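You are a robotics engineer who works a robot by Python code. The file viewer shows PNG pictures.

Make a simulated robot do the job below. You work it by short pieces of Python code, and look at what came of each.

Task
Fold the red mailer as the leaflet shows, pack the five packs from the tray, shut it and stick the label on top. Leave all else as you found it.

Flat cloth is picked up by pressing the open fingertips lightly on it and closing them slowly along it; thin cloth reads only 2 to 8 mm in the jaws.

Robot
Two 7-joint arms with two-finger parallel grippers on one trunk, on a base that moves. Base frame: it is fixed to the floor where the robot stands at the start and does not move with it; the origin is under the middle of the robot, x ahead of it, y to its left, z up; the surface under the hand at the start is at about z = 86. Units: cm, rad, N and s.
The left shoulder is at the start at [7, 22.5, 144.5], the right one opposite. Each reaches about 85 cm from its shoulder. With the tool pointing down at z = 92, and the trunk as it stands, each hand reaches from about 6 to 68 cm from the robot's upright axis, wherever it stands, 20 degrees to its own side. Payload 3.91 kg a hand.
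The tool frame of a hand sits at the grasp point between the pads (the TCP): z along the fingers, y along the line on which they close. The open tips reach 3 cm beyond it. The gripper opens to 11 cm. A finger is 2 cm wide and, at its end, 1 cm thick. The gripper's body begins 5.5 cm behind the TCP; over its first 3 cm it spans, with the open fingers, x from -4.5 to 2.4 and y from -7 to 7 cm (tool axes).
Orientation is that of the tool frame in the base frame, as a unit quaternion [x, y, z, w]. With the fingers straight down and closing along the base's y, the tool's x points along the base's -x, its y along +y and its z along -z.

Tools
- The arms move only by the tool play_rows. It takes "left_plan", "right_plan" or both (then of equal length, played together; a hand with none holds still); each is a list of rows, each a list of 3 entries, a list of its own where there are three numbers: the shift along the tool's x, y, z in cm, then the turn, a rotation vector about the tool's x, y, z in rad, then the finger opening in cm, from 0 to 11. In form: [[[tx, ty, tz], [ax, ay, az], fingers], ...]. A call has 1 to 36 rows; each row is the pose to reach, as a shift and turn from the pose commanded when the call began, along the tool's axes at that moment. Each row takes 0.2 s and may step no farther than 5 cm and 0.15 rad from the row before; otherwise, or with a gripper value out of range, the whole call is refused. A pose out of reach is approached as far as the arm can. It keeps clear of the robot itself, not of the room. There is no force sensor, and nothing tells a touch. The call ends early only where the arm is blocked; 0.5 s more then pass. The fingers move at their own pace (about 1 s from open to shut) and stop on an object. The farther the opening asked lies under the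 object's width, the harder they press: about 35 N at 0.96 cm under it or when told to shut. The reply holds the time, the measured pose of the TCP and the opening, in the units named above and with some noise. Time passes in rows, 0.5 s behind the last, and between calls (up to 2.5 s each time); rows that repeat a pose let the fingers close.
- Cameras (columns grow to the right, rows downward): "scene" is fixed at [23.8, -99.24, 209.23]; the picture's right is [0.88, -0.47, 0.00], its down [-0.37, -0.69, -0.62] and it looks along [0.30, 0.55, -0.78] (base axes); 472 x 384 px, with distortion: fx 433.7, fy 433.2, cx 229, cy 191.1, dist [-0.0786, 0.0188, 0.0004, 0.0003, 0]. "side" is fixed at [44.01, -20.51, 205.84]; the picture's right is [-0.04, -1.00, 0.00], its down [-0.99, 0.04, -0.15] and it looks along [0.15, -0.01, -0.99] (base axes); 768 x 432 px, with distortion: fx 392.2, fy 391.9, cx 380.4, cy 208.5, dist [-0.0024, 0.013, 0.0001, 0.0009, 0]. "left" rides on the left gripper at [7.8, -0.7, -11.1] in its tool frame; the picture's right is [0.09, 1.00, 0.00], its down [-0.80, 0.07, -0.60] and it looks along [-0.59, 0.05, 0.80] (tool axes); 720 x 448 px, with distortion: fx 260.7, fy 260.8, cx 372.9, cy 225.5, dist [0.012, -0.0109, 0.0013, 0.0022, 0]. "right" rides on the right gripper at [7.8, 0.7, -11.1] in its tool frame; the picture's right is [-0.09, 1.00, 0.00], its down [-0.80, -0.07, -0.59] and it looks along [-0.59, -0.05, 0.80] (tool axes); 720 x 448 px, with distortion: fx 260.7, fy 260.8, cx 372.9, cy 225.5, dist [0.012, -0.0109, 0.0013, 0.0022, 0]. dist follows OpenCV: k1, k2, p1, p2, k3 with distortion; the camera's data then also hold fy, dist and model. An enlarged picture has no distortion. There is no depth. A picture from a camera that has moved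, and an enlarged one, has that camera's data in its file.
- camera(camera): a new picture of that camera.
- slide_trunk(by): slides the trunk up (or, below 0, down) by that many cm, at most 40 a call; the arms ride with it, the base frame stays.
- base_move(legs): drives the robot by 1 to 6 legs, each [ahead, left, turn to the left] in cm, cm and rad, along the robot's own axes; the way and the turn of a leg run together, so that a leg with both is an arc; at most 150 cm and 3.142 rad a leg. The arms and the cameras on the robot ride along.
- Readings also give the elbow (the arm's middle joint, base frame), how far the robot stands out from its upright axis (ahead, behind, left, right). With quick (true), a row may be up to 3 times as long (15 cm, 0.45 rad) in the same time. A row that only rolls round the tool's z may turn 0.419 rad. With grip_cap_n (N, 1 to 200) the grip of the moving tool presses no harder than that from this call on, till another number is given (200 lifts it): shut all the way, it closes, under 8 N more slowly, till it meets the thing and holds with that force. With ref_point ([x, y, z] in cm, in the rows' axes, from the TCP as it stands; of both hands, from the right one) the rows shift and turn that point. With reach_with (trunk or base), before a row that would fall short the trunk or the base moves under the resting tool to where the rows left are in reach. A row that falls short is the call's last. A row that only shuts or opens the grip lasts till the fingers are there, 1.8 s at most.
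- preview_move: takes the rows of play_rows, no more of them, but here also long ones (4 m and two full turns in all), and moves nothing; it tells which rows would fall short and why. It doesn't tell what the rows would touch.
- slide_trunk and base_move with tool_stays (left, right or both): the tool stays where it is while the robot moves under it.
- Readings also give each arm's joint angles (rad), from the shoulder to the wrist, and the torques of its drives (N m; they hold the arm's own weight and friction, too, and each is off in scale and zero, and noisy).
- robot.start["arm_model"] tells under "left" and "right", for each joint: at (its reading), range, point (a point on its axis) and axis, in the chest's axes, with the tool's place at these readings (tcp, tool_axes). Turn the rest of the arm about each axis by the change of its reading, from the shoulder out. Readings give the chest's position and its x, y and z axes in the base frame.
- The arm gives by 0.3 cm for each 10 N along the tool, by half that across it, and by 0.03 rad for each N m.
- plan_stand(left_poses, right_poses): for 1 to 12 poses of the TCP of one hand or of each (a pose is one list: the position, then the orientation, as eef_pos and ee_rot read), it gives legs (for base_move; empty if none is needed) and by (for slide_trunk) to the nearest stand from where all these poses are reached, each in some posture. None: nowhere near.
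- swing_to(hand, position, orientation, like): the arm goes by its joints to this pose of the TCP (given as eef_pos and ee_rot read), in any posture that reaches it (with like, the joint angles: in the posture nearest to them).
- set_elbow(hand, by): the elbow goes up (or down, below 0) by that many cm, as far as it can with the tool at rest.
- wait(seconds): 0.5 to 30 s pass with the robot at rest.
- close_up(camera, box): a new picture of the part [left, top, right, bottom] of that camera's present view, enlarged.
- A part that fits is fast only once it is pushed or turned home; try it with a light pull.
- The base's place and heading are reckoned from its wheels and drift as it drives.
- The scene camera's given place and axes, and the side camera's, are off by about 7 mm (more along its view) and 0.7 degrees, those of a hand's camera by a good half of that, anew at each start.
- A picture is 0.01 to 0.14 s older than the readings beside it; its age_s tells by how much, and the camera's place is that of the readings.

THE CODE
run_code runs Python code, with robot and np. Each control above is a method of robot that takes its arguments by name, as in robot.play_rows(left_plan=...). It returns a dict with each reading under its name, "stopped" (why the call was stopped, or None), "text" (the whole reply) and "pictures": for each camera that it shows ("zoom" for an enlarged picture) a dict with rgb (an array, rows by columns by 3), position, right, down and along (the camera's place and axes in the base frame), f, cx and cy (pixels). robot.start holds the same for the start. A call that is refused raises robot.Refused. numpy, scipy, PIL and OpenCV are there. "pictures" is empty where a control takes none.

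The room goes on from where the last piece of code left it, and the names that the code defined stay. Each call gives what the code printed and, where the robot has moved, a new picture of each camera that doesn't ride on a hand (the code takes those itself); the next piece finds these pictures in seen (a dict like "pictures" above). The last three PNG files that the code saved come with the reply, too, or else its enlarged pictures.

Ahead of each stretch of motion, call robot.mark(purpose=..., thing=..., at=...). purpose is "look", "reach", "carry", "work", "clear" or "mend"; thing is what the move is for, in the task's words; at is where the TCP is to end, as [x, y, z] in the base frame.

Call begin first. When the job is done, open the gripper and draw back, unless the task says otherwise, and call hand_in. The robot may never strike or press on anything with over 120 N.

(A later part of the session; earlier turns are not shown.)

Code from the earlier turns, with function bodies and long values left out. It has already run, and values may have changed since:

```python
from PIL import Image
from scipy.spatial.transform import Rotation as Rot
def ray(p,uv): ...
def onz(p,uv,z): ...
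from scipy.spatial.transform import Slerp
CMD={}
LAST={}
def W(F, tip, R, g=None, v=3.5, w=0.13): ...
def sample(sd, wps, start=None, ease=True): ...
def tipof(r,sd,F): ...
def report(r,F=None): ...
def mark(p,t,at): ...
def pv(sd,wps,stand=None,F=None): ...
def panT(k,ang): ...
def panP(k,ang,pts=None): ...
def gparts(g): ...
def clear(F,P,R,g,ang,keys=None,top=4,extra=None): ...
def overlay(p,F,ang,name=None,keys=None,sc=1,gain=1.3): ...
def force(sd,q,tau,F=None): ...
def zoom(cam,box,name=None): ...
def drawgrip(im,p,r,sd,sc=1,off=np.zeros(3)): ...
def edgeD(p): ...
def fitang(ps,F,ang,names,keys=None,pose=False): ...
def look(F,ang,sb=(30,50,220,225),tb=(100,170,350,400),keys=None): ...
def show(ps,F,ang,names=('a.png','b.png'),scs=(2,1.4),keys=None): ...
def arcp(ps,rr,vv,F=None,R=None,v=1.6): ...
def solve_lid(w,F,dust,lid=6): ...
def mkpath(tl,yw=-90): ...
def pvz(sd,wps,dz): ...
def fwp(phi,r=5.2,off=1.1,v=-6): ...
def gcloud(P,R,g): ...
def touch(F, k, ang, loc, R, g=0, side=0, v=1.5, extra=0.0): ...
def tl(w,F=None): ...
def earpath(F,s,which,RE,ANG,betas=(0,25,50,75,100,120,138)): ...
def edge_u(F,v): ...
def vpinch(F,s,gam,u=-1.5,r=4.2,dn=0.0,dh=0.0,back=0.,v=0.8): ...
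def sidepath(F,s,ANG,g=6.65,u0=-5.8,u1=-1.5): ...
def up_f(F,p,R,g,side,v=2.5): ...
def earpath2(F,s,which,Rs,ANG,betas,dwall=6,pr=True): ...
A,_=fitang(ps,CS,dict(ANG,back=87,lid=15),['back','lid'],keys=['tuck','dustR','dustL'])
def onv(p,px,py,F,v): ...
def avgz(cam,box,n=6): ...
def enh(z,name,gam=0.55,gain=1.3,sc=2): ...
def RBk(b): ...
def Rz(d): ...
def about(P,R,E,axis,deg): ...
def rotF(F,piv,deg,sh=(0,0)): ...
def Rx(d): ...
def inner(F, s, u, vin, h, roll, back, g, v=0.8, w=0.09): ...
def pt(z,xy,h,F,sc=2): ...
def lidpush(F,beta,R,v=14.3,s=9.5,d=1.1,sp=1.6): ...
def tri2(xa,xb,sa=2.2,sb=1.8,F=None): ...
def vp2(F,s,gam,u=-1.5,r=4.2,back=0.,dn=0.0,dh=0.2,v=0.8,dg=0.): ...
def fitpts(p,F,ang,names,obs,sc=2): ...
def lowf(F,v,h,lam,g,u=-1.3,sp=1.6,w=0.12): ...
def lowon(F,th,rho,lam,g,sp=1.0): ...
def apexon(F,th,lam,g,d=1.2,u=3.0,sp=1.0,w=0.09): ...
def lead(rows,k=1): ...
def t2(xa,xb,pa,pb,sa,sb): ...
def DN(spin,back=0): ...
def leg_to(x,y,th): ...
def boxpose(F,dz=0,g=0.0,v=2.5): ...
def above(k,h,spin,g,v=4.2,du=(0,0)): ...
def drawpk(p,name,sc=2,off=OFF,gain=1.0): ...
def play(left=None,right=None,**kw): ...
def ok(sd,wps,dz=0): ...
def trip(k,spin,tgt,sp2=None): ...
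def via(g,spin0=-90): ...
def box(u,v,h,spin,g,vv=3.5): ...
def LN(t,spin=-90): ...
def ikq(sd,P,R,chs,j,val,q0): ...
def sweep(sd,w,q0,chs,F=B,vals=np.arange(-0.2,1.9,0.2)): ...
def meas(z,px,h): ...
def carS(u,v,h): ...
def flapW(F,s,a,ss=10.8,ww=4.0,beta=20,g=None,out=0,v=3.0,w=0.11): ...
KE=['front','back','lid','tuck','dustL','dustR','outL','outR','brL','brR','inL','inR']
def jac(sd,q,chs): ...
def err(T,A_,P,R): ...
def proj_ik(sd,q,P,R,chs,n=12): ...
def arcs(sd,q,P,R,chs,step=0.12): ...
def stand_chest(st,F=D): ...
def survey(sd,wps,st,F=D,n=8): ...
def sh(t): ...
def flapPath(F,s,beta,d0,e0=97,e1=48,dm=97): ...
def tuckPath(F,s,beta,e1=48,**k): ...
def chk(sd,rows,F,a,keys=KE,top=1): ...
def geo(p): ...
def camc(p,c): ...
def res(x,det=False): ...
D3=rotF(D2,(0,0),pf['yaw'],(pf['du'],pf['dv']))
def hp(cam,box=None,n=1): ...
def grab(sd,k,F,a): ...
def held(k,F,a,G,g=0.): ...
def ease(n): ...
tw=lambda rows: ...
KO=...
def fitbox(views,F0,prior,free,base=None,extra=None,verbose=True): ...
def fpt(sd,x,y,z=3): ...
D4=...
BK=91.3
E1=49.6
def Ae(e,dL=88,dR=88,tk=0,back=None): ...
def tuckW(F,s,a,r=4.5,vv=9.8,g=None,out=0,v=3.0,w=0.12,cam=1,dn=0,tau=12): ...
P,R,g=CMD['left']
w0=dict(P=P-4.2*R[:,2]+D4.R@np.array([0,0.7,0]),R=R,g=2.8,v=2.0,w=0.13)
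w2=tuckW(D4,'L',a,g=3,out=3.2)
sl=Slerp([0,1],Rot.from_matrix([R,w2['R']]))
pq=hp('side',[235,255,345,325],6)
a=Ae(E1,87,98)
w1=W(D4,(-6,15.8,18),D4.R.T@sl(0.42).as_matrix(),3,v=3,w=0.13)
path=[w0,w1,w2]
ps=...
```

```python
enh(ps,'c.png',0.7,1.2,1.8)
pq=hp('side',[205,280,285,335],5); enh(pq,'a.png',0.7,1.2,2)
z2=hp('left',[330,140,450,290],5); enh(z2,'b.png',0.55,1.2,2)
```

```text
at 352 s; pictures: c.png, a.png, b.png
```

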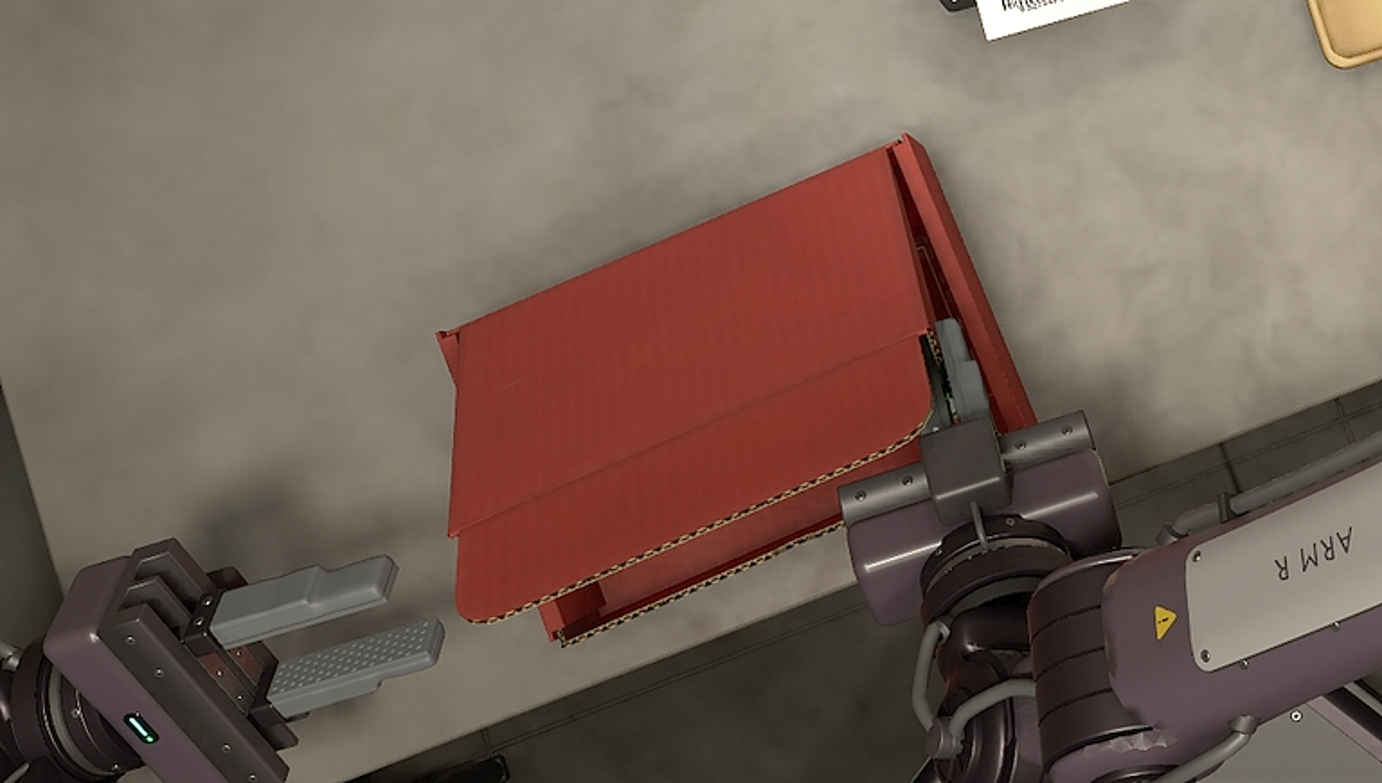

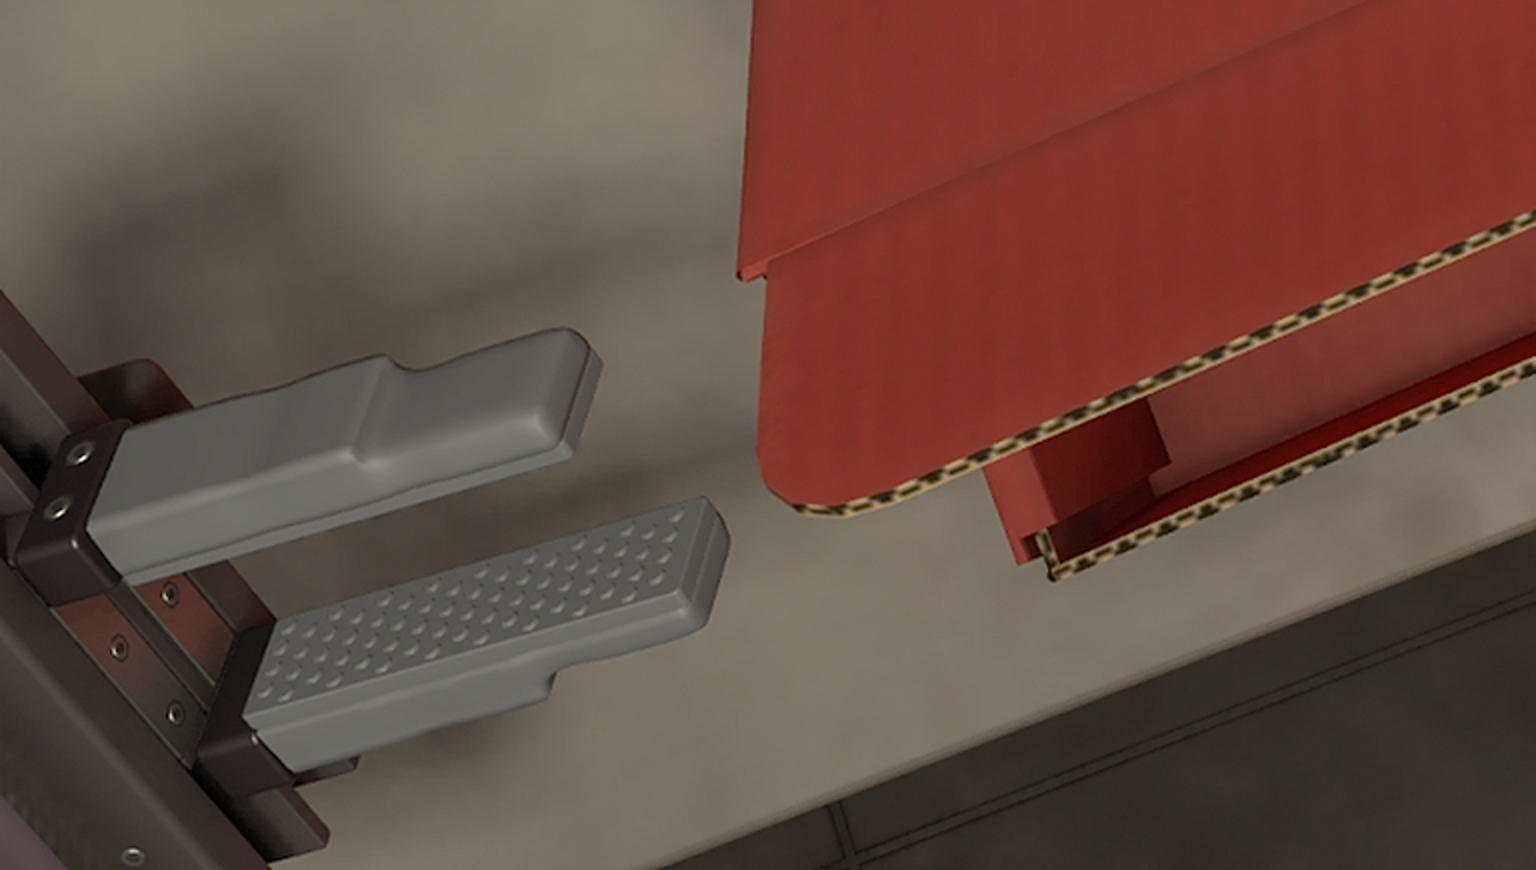

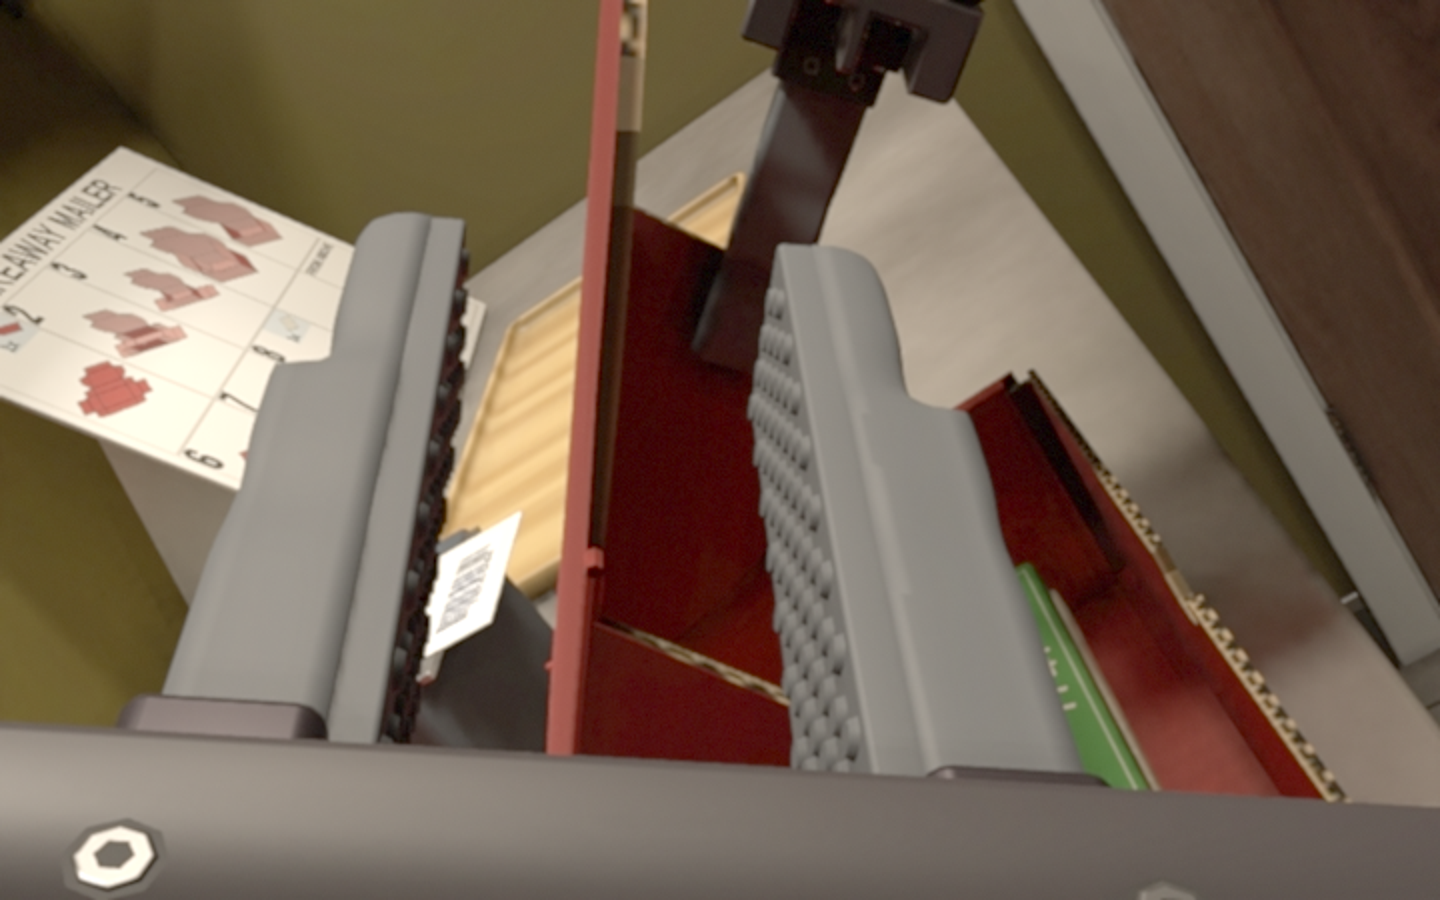

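```python
r=LAST['r']; Pm=np.array(r['left_eef_pos']); Rm=Rot.from_quat(r['left_ee_rot']).as_matrix()
def ontool(p,xy,y,sc=2,P=None,R=None):
    P=Pm if P is None else P; R=Rm if R is None else R
    o,v=ray(p,((xy[0]+.5)/sc-.5,(xy[1]+.5)/sc-.5)); o=(o-P)@R; v=v@R; return o+v*(y-o[1])/v[1]
up=np.sign(Rm[2,1]); print('y up sign',up)
for n,xy,y in (('out+',(571,457),1.5),('out-',(603,364),1.5),('in+',(679,593),-1.5),('in-',(705,498),-1.5),('step-',(410,370),2.5),('step+',(552,672),-2.5),('lid',(738,274),0.0),('root',(767,263),0.12),('arc',(757,447),0.12),('tip0',(848,512),0),('tip1',(1500,226),0),('crease',(1300,28),0.1)):
    X=ontool(pq,xy,y*up); Rk,tk=panT('tuck',a); print(n,X.round(2),'blank',((D4.l(Pm+Rm@X)-tk)@Rk-np.array([30.63,0,0.1])).round(2))
for n,xy in (('lid',(594,557)),('arc',(628,131)),('flap root',(600,622))):
    o,v=ray(z2,((xy[0]+.5)/2-.5,(xy[1]+.5)/2-.5)); o=(D4.l(o)-tk)@Rk-np.array([30.63,0,0.1]); v=(v@D4.R)@Rk
    for vv in (10.9,11.4): print(n,(o+v*(vv-o[1])/v[1]).round(2))
```

```text
y up sign -1.0
out+ [ 1.15 -1.5   2.97] blank [ 4.91 13.05 -1.57]
out- [-0.73 -1.5   2.97] blank [ 3.07 12.65 -1.58]
in+ [1.38 1.5  3.17] blank [ 5.16 12.9   1.43]
in- [-0.55  1.5   3.1 ] blank [ 3.26 12.57  1.42]
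step- [-0.65 -2.5   0.3 ] blank [ 2.6  15.28 -2.58]
step+ [1.21 2.5  0.41] blank [ 4.43 15.56  2.42]
lid [-3.73  0.    3.66] blank [ 0.26 11.37 -0.09]
root [-3.65 -0.12  4.25] blank [ 0.47 10.8  -0.21]
arc [ 0.5  -0.12  5.13] blank [ 4.71 10.79 -0.2 ]
tip0 [2.33 0.   7.03] blank [ 6.9   9.31 -0.07]
tip1 [ 0.16  0.   17.28] blank [ 6.88 -1.16 -0.07]
crease [-5.62 -0.1  13.06] blank [ 0.36  1.78 -0.19]
lid [ 0.22 10.9  -0.06]
lid [ 0.47 11.4  -0.08]
arc [ 5.38 10.9  -0.1 ]
arc [ 5.48 11.4  -0.12]
flap root [-0.68 10.9   0.09]
flap root [-0.4  11.4   0.06]
at 352 s; pictures: none, as the robot has not moved
```

```python
r=LAST['r']; CMD['left'][0]=CMD['left'][0]+0.7*(np.array(r['left_eef_pos'])-CMD['left'][0])
D5=rotF(D4,(0,0),0,(-0.05,0.12))
wp=tuckW(D5,'L',a,r=4.52,vv=9.45,g=3,v=1.3,dn=-0.08)
if ok('left',[wp]):
    rows=sample('left',[wp]); rows.append((wp['P'],wp['R'],0.))
    r=play(left=rows,grip_cap_n=35,quiet=True); report(r,D5)
    pq=hp('side',[215,275,295,330],4); enh(pq,'a.png',0.7,1.2,2)
P,R,g=CMD['right']
def lidtop(F,a,s,v,gap,R,g=0,vv=3.0):
    Rk,tk=panT('lid',a); X=Rk@np.array([15.2+s,v,0.1-0.125-gap])+tk; return W(F,X,R,g,v=vv,w=0.13)
r0=dict(P=P-4.2*R[:,2]+D5.R@np.array([0,-0.7,0]),R=R,g=2.8,v=2.0,w=0.13)
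for spin in (0,20,40):
    RP=DN(spin,18)
    pathR=[r0,W(D5,(-6,-18,17.5),DN(spin*0.5,42),2.8,v=3),W(D5,(-5.5,-16,22.5),DN(spin,25),0,v=3),lidtop(D5,Ae(28),12.5,-3,2.5,RP)]
    print(spin,sh(pv('right',pathR+[lidtop(D5,Ae(22),12.5,-3,0,RP),lidtop(D5,Ae(0),13,-3,0,DN(spin,5))])))
```

```text
left tip [-5.34  9.51 22.6 ] dev [-0.16  0.06 -0.09] drot [ 0.002 -0.001  0.001] g 0.19 elbow [-27.  43.  42.] 
    q [0.75, 0.801, -1.372, 1.183, -0.487, 1.372, 2.869] tau [12.79, 4.4, 4.37, 2.82, 0.41, 1.31, -0.06]
right tip [ -2.44 -10.71  13.01] dev [-0.01  0.13  0.05] drot [-0.003 -0.005 -0.004] g 0.25 elbow [-17. -36.  52.] 
    q [1.396, 0.487, -2.367, 1.936, -0.155, -1.279, 2.532] tau [16.92, -0.93, 3.7, 2.26, 0.48, 0.03, -0.09]
t 353.8 stopped None chest z 143.94 base [-1.97, -13.94, 0.362]
0 OK
20 OK
40 OK
at 354 s; pictures: scene, side, a.png
```

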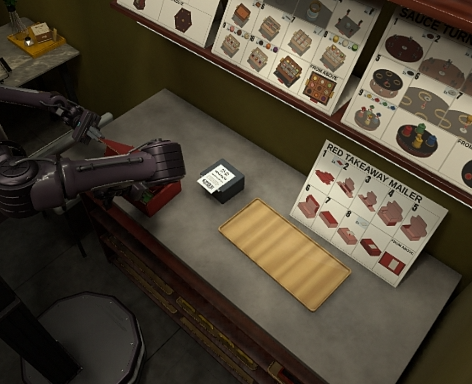

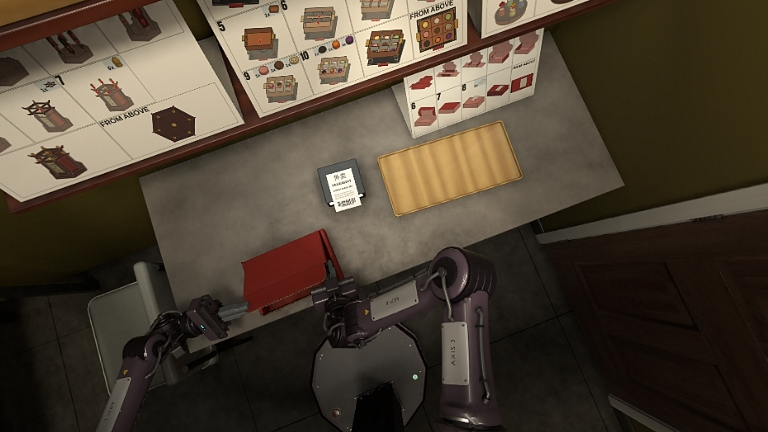

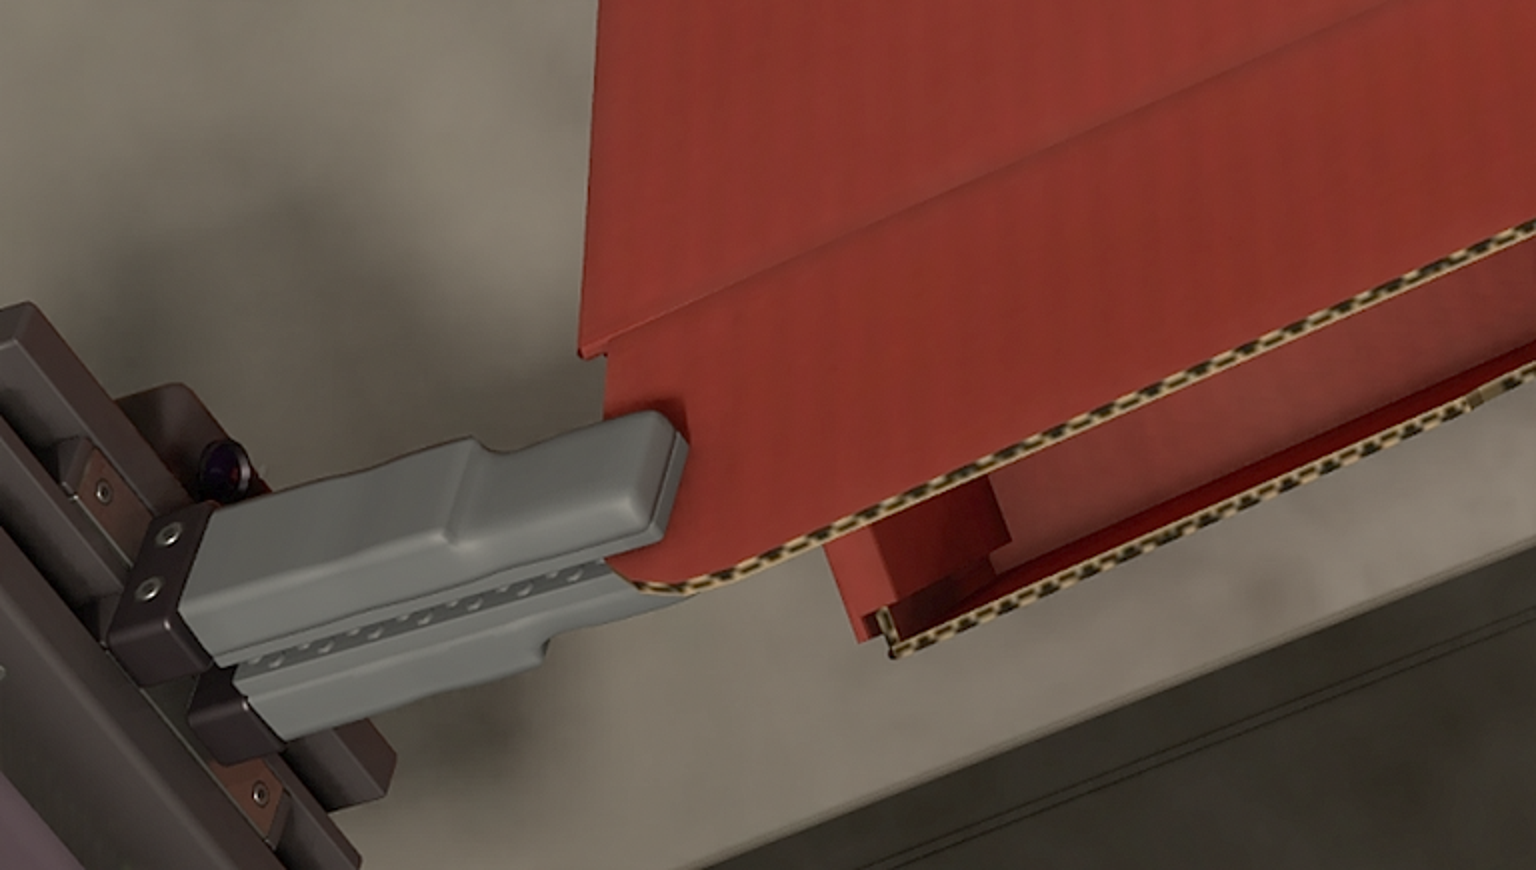

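```python
r=LAST['r']; Pm=np.array(r['left_eef_pos']); Rm=Rot.from_quat(r['left_ee_rot']).as_matrix(); Rk,tk=panT('tuck',a)
for n,xy in (('pad-',(689,445)),('pad+',(656,541)),('lid',(579,352)),('root',(608,342)),('crease',(900,212)),('tip',(900,497))):
    X=ontool(pq,xy,-0.12); print(n,X.round(2),'blank',((D5.l(Pm+Rm@X)-tk)@Rk-np.array([30.63,0,0.1])).round(2))
print('tips in blank',((tipof(r,'left',D5)-tk)@Rk-np.array([30.63,0,0.1])).round(2))
GT=grab('left','tuck',D5,a)
P,R,g=CMD['right']; RP=DN(15,18)
EE,TT=28.5,100
pathR=[r0,W(D5,(-6,-18,17.5),DN(8,42),2.8,v=3),W(D5,(-5.5,-16,22.5),DN(15,25),0.5,v=3),lidtop(D5,Ae(EE),12.5,-3,2.0,RP)]
rr=[(P,R,2.8)]*3+sample('right',pathR,start=(P,R,2.8))
NL=17; angs=[a]*7+[Ae(E1+(EE-E1)*t,87,87,TT*t) for t in ease(NL)]
rl=[held('tuck',D5,x,GT) for x in angs]
print(len(rr),len(rl))
if len(rr)<len(rl):
    k=len(rl)-len(rr); rr=[(P,R,2.8)]*3+[x for x in sample('right',[dict(w,v=w['v']*(len(rr)-4)/(len(rl)-3)) for w in pathR],start=(P,R,2.8))]
n=max(len(rr),len(rl)); rr+=[rr[-1]]*(n-len(rr)); rl+=[rl[-1]]*(n-len(rl)); angs+=[angs[-1]]*(n-len(angs))
for i in range(3,n): print(i,clear(D5,*rr[i],angs[i],keys=KE,top=1),clear(D5,*rl[i][:2],0.2,angs[i],keys=[k for k in KE if k!='tuck'],top=1))
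print(sh(pv('left',tw(rl[6:]))),sh(pv('right',tw(rr[3:]))))
```

```text
pad- [-1.1  -0.12  2.93] blank [ 3.46  9.35 -0.02]
pad+ [ 0.83 -0.12  2.85] blank [ 5.33  9.83 -0.02]
lid [-4.   -0.12  0.31] blank [ 0.08 11.31 -0.03]
root [-4.04 -0.12  0.81] blank [ 0.14 10.82 -0.02]
crease [-5.14 -0.12  5.64] blank [ 0.06  5.87 -0.02]
tip [ 1.38 -0.12  7.01] blank [ 6.73  5.87 -0.02]
tips in blank [4.55 9.51 0.1 ]
17 24
3 [(1.1, 'dustR', 'fin+')] [(3.1, 'lid', 'fin+')]
4 [(0.9, 'dustR', 'tip+')] [(3.1, 'lid', 'fin+')]
5 [(0.9, 'dustR', 'tip+')] [(3.1, 'lid', 'fin+')]
6 [(1.7, 'dustR', 'tip+')] [(3.1, 'lid', 'fin+')]
7 [(1.9, 'dustR', 'tip+')] [(3.1, 'lid', 'fin+')]
8 [(2.4, 'dustR', 'tip+')] [(3.1, 'lid', 'fin+')]
9 [(3.1, 'tuck', 'body')] [(3.1, 'lid', 'fin+')]
10 [(4.3, 'tuck', 'fin+')] [(3.1, 'lid', 'fin+')]
11 [(4.3, 'tuck', 'fin+')] [(3.1, 'lid', 'fin+')]
12 [(4.9, 'tuck', 'tip+')] [(3.1, 'lid', 'fin+')]
13 [(6.0, 'tuck', 'tip+')] [(3.0, 'dustL', 'fin+')]
14 [(5.1, 'lid', 'tip+')] [(2.7, 'dustL', 'fin+')]
15 [(3.8, 'lid', 'tip+')] [(2.4, 'dustL', 'fin+')]
16 [(2.9, 'lid', 'tip+')] [(2.1, 'dustL', 'fin+')]
17 [(2.3, 'lid', 'tip+')] [(1.7, 'dustL', 'fin+')]
18 [(1.7, 'lid', 'tip+')] [(1.4, 'dustL', 'fin+')]
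19 [(1.4, 'lid', 'tip+')] [(1.0, 'dustL', 'fin+')]
20 [(1.3, 'lid', 'tip+')] [(0.6, 'dustL', 'fin+')]
21 [(1.1, 'lid', 'tip+')] [(0.3, 'dustL', 'fin+')]
22 [(1.1, 'lid', 'tip+')] [(-0.1, 'dustL', 'fin+')]
23 [(1.3, 'lid', 'tip+')] [(-0.1, 'dustL', 'fin+')]
OK OK
at 354 s; pictures: scene, side
```

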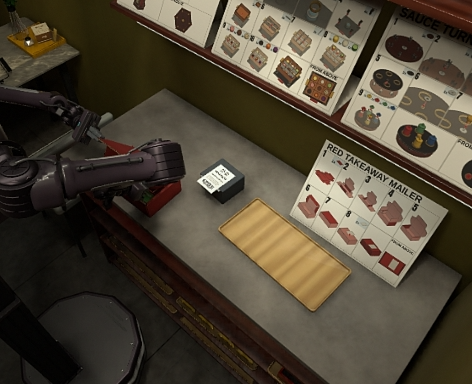

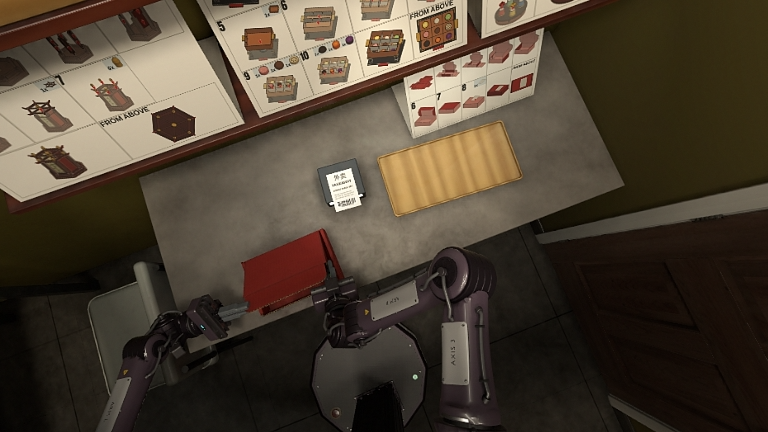

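```python
_gp=gparts
def gparts(g):
    P=_gp(g); h=g/2
    for s,n in ((1,'+'),(-1,'-')):
        P['tip'+n]=((-.95,.95),sorted((s*h,s*(h+1.0))),(0.5,3)); P['fin'+n]=((-1,1),sorted((s*h,s*(h+1.5))),(-3.2,0.5))
    return P
D6=rotF(D5,(0,0),0,(-0.08,0)); D6.o[2]+=0.08
GT=grab('left','tuck',D6,a)
rl=[held('tuck',D6,x,GT) for x in angs]; rl[:7]=[tuple(CMD['left'])]*7
mark('work','tuck flap of the lid',rl[-1][0])
r=play(left=rl,right=rr,quiet=True); report(r,D6)
print([force(sd,r[sd+'_joint angles'],r[sd+'_joint torques'],D6) for sd in ('left','right')])
a=angs[-1]
zl=hp('left',[230,60,500,270],5); enh(zl,'a.png',0.5,1.2,2)
zr=hp('right',[150,0,600,280],4); enh(zr,'b.png',0.6,1.2,2)
ps=hp('side',[195,205,375,340],4); im=overlay(ps,D6,a,keys=KO,sc=1.8); Image.fromarray(im).save('c.png')
```

```text
left tip [-7.24  9.54 10.58] dev [ 0.11  0.09 -0.08] drot [-0.001  0.003  0.005] g 0.19 elbow [-25.  42.  43.] 
    q [0.927, 0.766, -2.009, 1.168, 0.319, 1.065, 1.248] tau [12.19, 3.64, 3.18, 1.34, 0.93, 0.74, -0.24]
right tip [-2.04 -2.7  15.21] dev [0.18 0.29 0.02] drot [ 0.005  0.004 -0.003] g 0.02 elbow [-15. -30.  53.] 
    q [1.431, 0.3, -1.876, 1.663, -1.157, -0.469, 2.634] tau [22.83, -0.52, 5.95, 0.67, 0.11, -0.36, -0.11]
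t 359.7 stopped None chest z 144.0 base [-1.97, -13.94, 0.362]
[array([-0.7,  1.4, -2.7]), array([-1.9,  0.7,  4.4])]
at 360 s; pictures: scene, side, a.png, b.png, c.png
```

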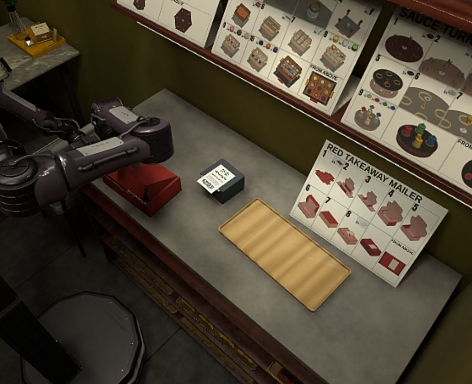

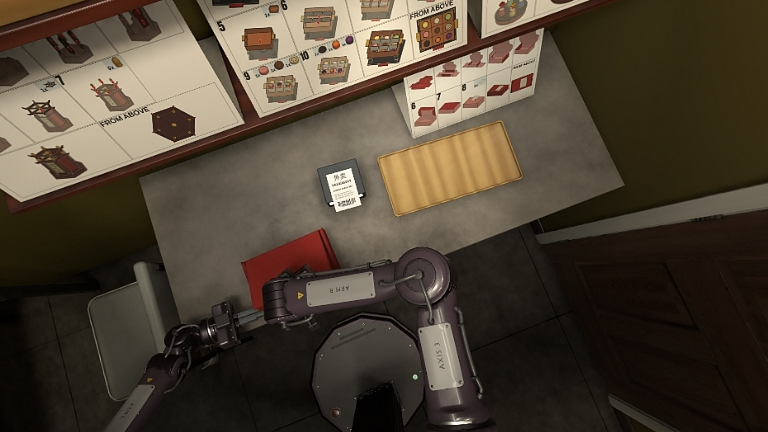

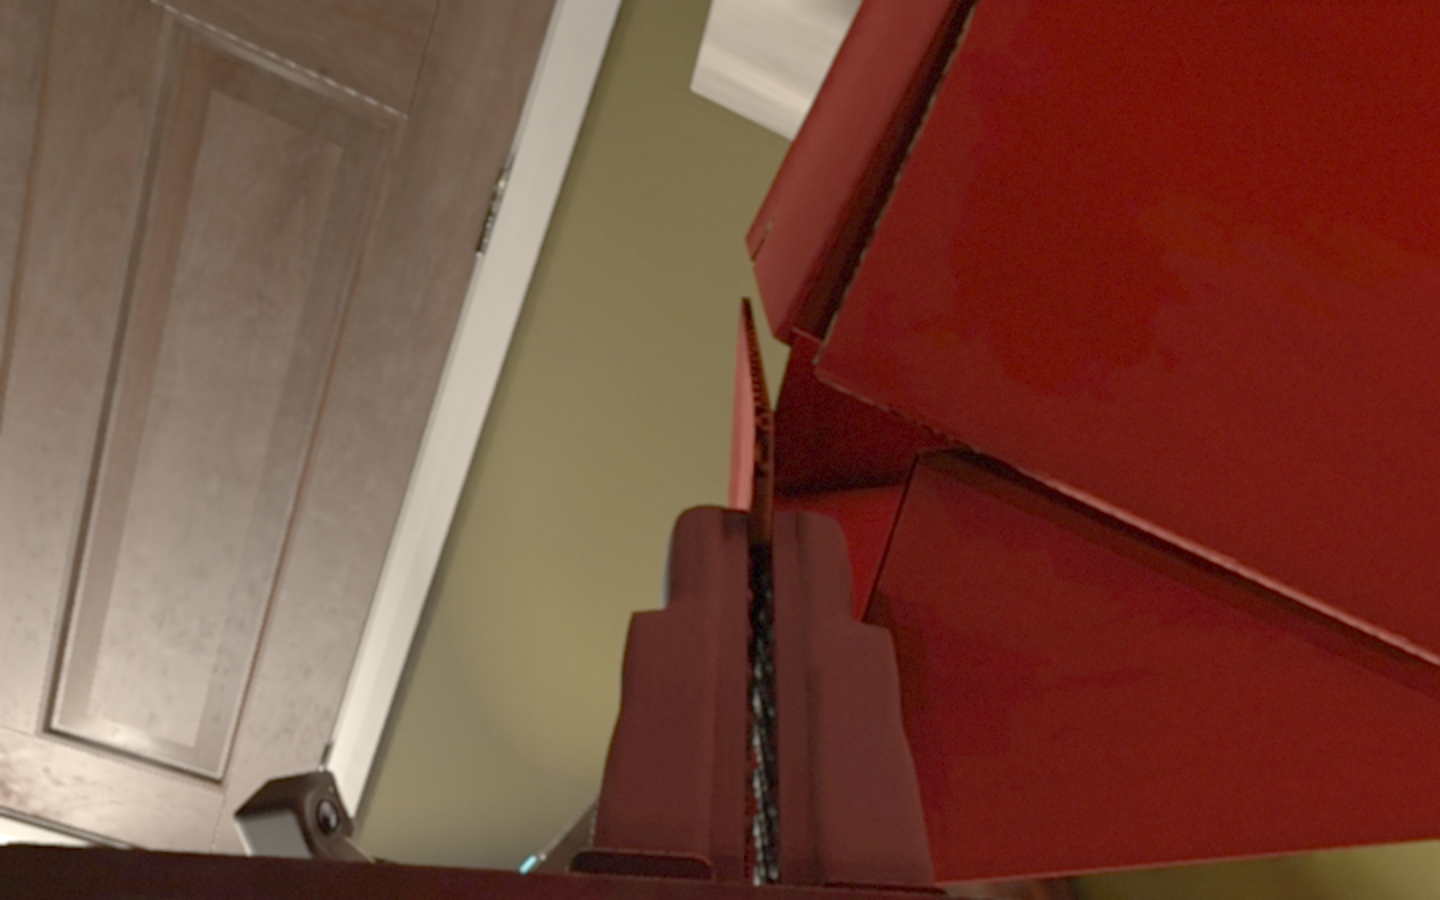

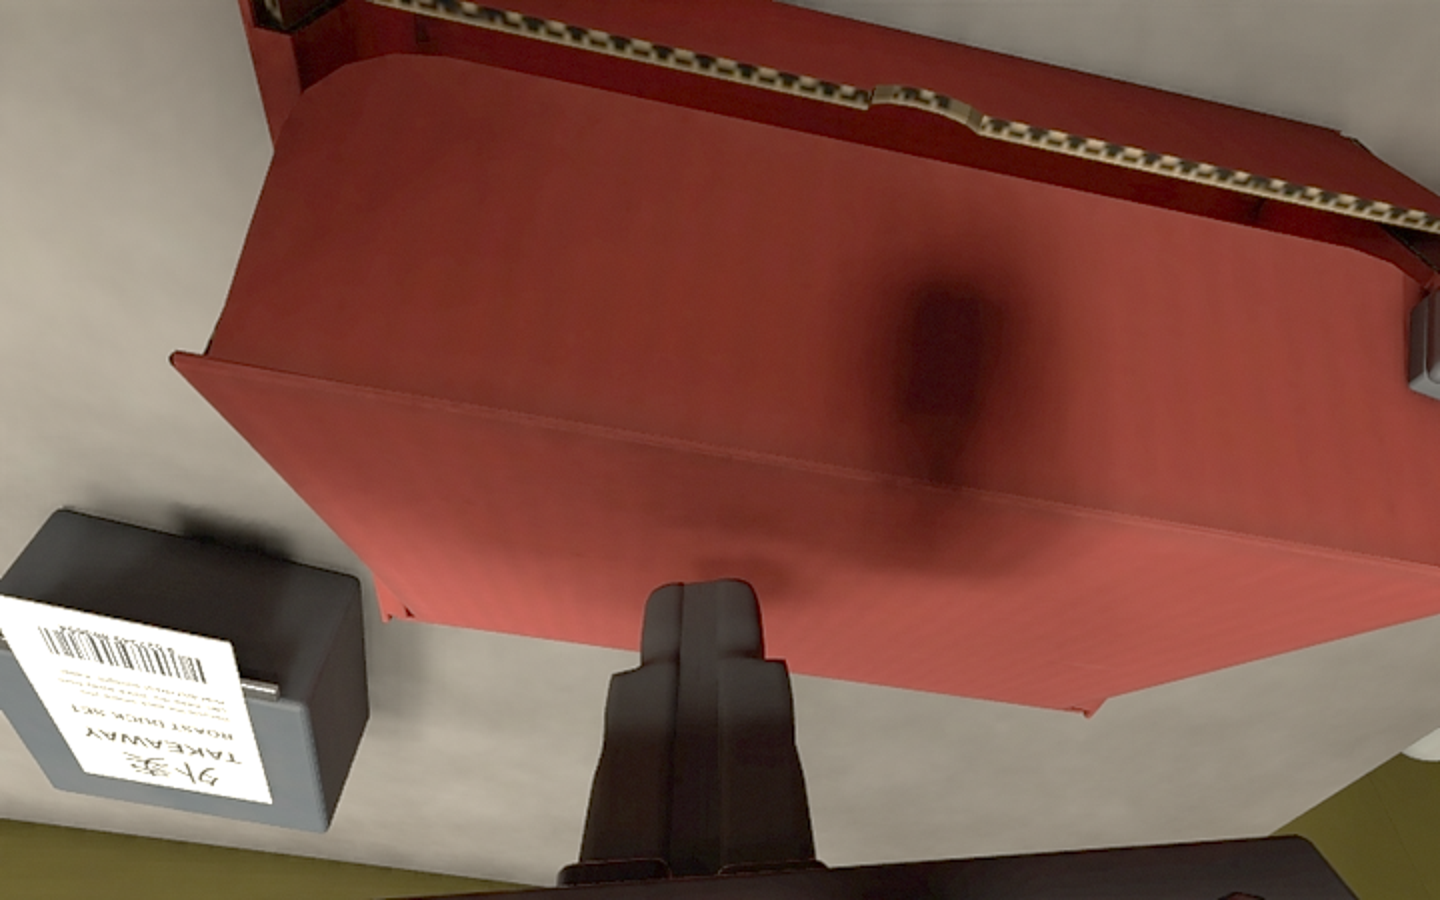

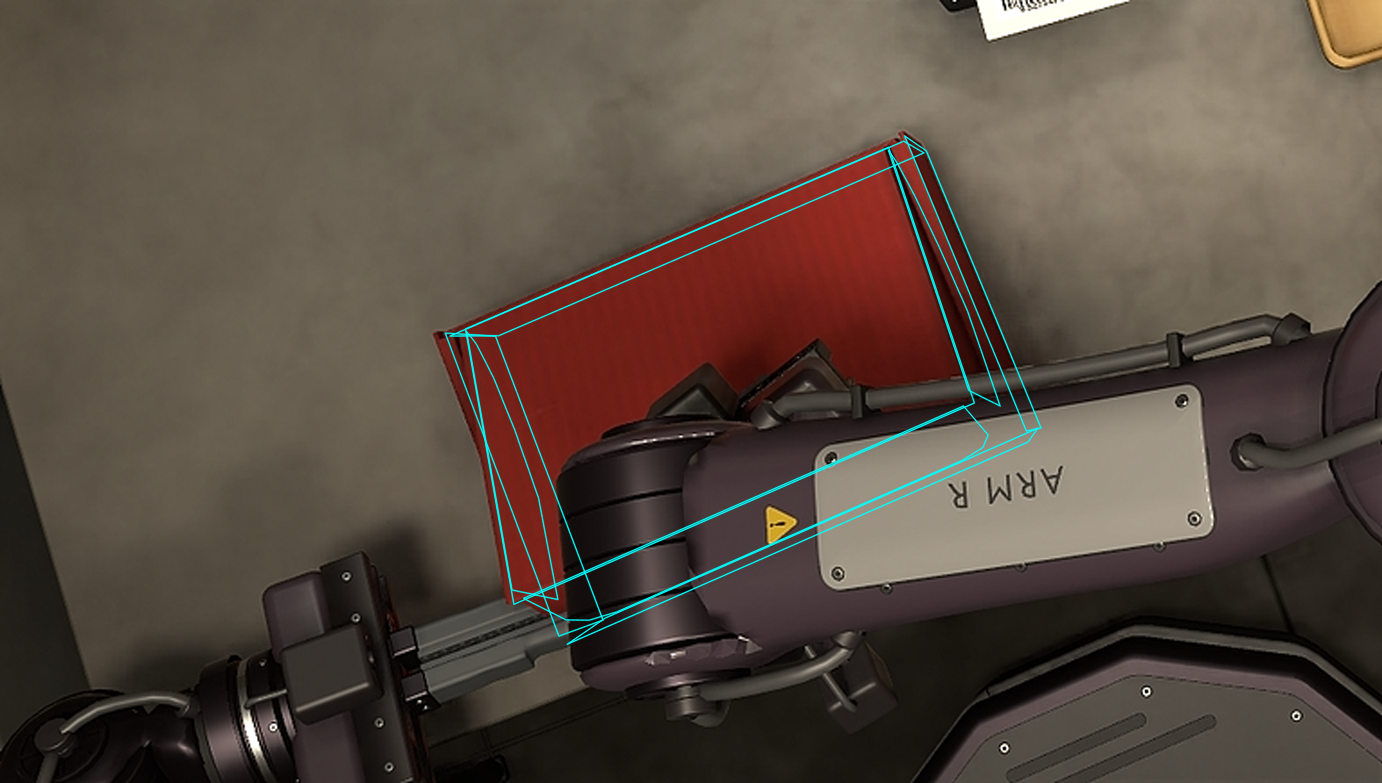

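```python
def uhline(p,pts,F,sc=2):
    ds=[]
    for xy in pts:
        o,v=ray(p,((xy[0]+.5)/sc-.5,(xy[1]+.5)/sc-.5)); o=F.l(o); v=v@F.R; d=np.array([v[0],v[2]]); ds.append(d/np.linalg.norm(d))
    return o[[0,2]],ds
def uh(p1,pts1,p2,pts2,F):
    o1,d1=uhline(p1,pts1,F); o2,d2=uhline(p2,pts2,F); out=[]
    for a_ in d1:
        for b_ in d2:
            t=np.linalg.solve(np.array([a_,-b_]).T,o2-o1); out.append(o1+a_*t[0])
    return np.array(out)
print(uhline(zl,[(746,298)],D6),uhline(zr,[(440,57)],D6))
print('tuck tip outer',uh(zl,[(743,298),(755,410)],zr,[(440,57),(1345,246)],D6).round(2))
print('wall top outer',uh(zl,[(746,240),(778,338)],zr,[(500,9),(1400,207)],D6).round(2))
print('model',panP('tuck',a,[[37.23,0,-0.025]]).round(2),panP('front',a,[[-15,0,-0.025]]).round(2))
z3=hp('left',[330,100,410,170],6); enh(z3,'a.png',0.5,1.2,2)
overlay(zr,D6,a,'b.png',keys=['tuck','lid','front'],sc=2)
```

```text
(array([-9.53496024,  6.09142919]), [array([0.52971985, 0.84817267])]) (array([-13.42248452,  25.65174366]), [array([ 0.30451389, -0.9525079 ])])
tuck tip outer [[-8.01  8.71]
 [-8.07  8.6 ]
 [-8.01  8.72]
 [-8.08  8.61]]
wall top outer [[-8.45  7.33]
 [-8.49  7.28]
 [-8.44  7.29]
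 [-8.48  7.25]]
model [[-8.09  0.    8.59]] [[-8.54  0.    7.22]]
at 360 s; pictures: a.png, b.png
```

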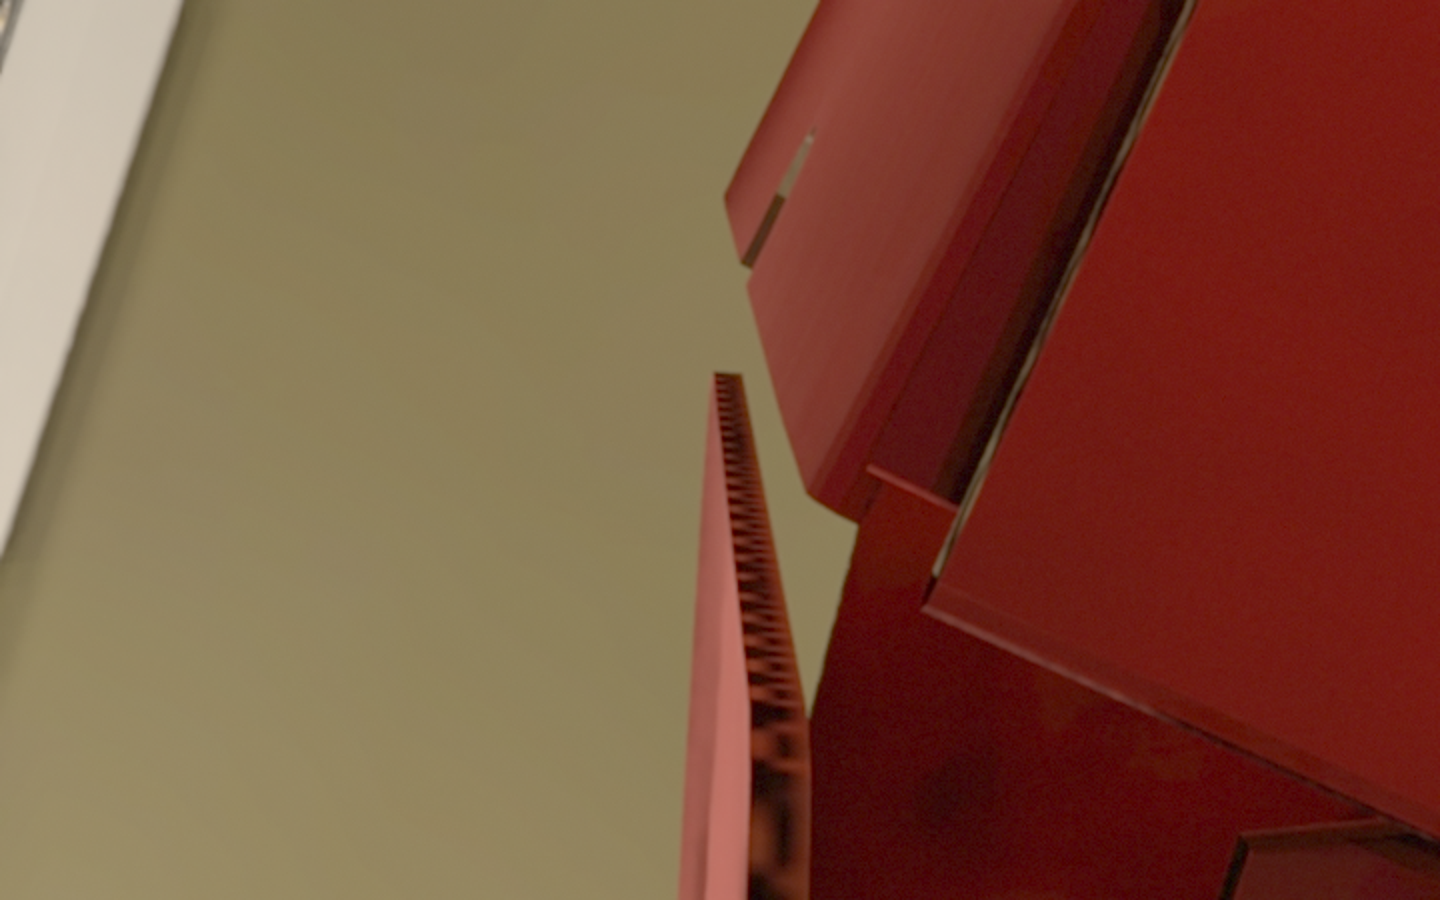

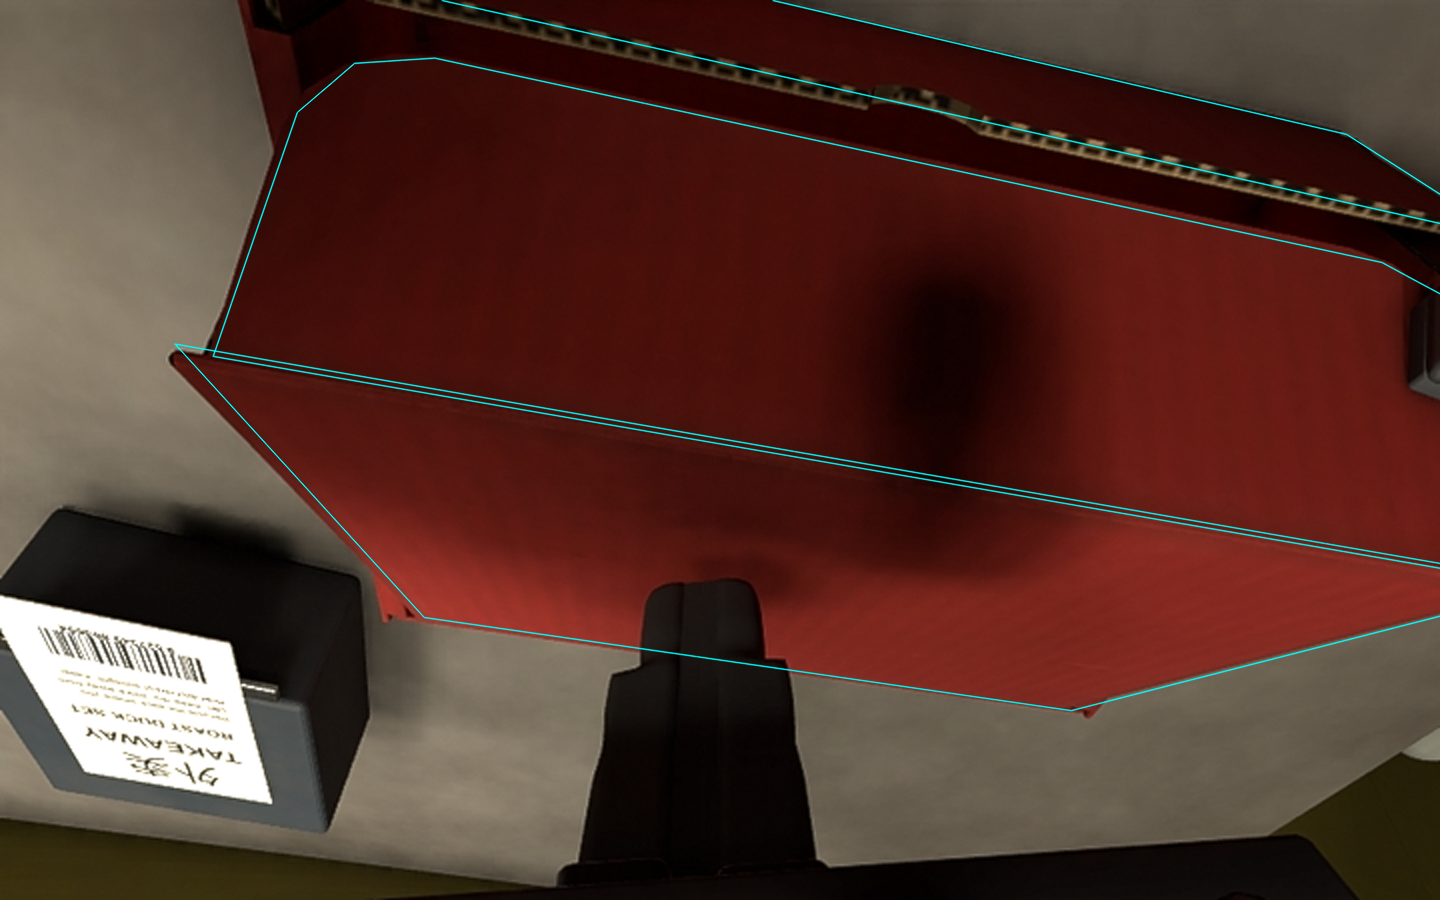

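```python
rl=[];rr=[]
for t in ease(4):
    a=Ae(EE+(23.8-EE)*t,87,87,TT+2.3*min(1,t*1.5)); rl.append(held('tuck',D6,a,GT))
    w=lidtop(D6,a,12.5,-3,2.0-0.9*t,RP); rr.append((w['P'],w['R'],0.))
mark('work','tuck flap of the lid',rl[-1][0])
r=play(left=rl,right=rr,quiet=True); report(r,D6)
print([force(sd,r[sd+'_joint angles'],r[sd+'_joint torques'],D6) for sd in ('left','right')])
zl=hp('left',[320,90,430,190],6); enh(zl,'a.png',0.5,1.2,2)
zr=hp('right',[150,0,600,280],4); enh(zr,'b.png',0.6,1.2,2)
```

```text
left tip [-7.47  9.54  9.12] dev [-0.08  0.09 -0.27] drot [-0.002  0.007  0.005] g 0.19 elbow [-25.  41.  43.] 
    q [0.895, 0.747, -2.018, 1.14, 0.374, 1.04, 1.15] tau [11.76, 2.97, 3.32, 1.73, 1.19, 0.96, -0.31]
right tip [-3.26 -2.84 13.56] dev [ 0.01  0.15 -0.05] drot [ 0.005  0.004 -0.003] g 0.02 elbow [-15. -30.  53.] 
    q [1.41, 0.297, -1.915, 1.677, -1.121, -0.499, 2.646] tau [22.3, -0.23, 5.7, 0.84, 0.04, -0.33, -0.11]
t 361.3 stopped None chest z 144.12 base [-1.97, -13.94, 0.363]
[array([-1.4,  0.8, -1.6]), array([-1.9,  0.5,  4.1])]
at 361 s; pictures: scene, side, a.png, b.png
```

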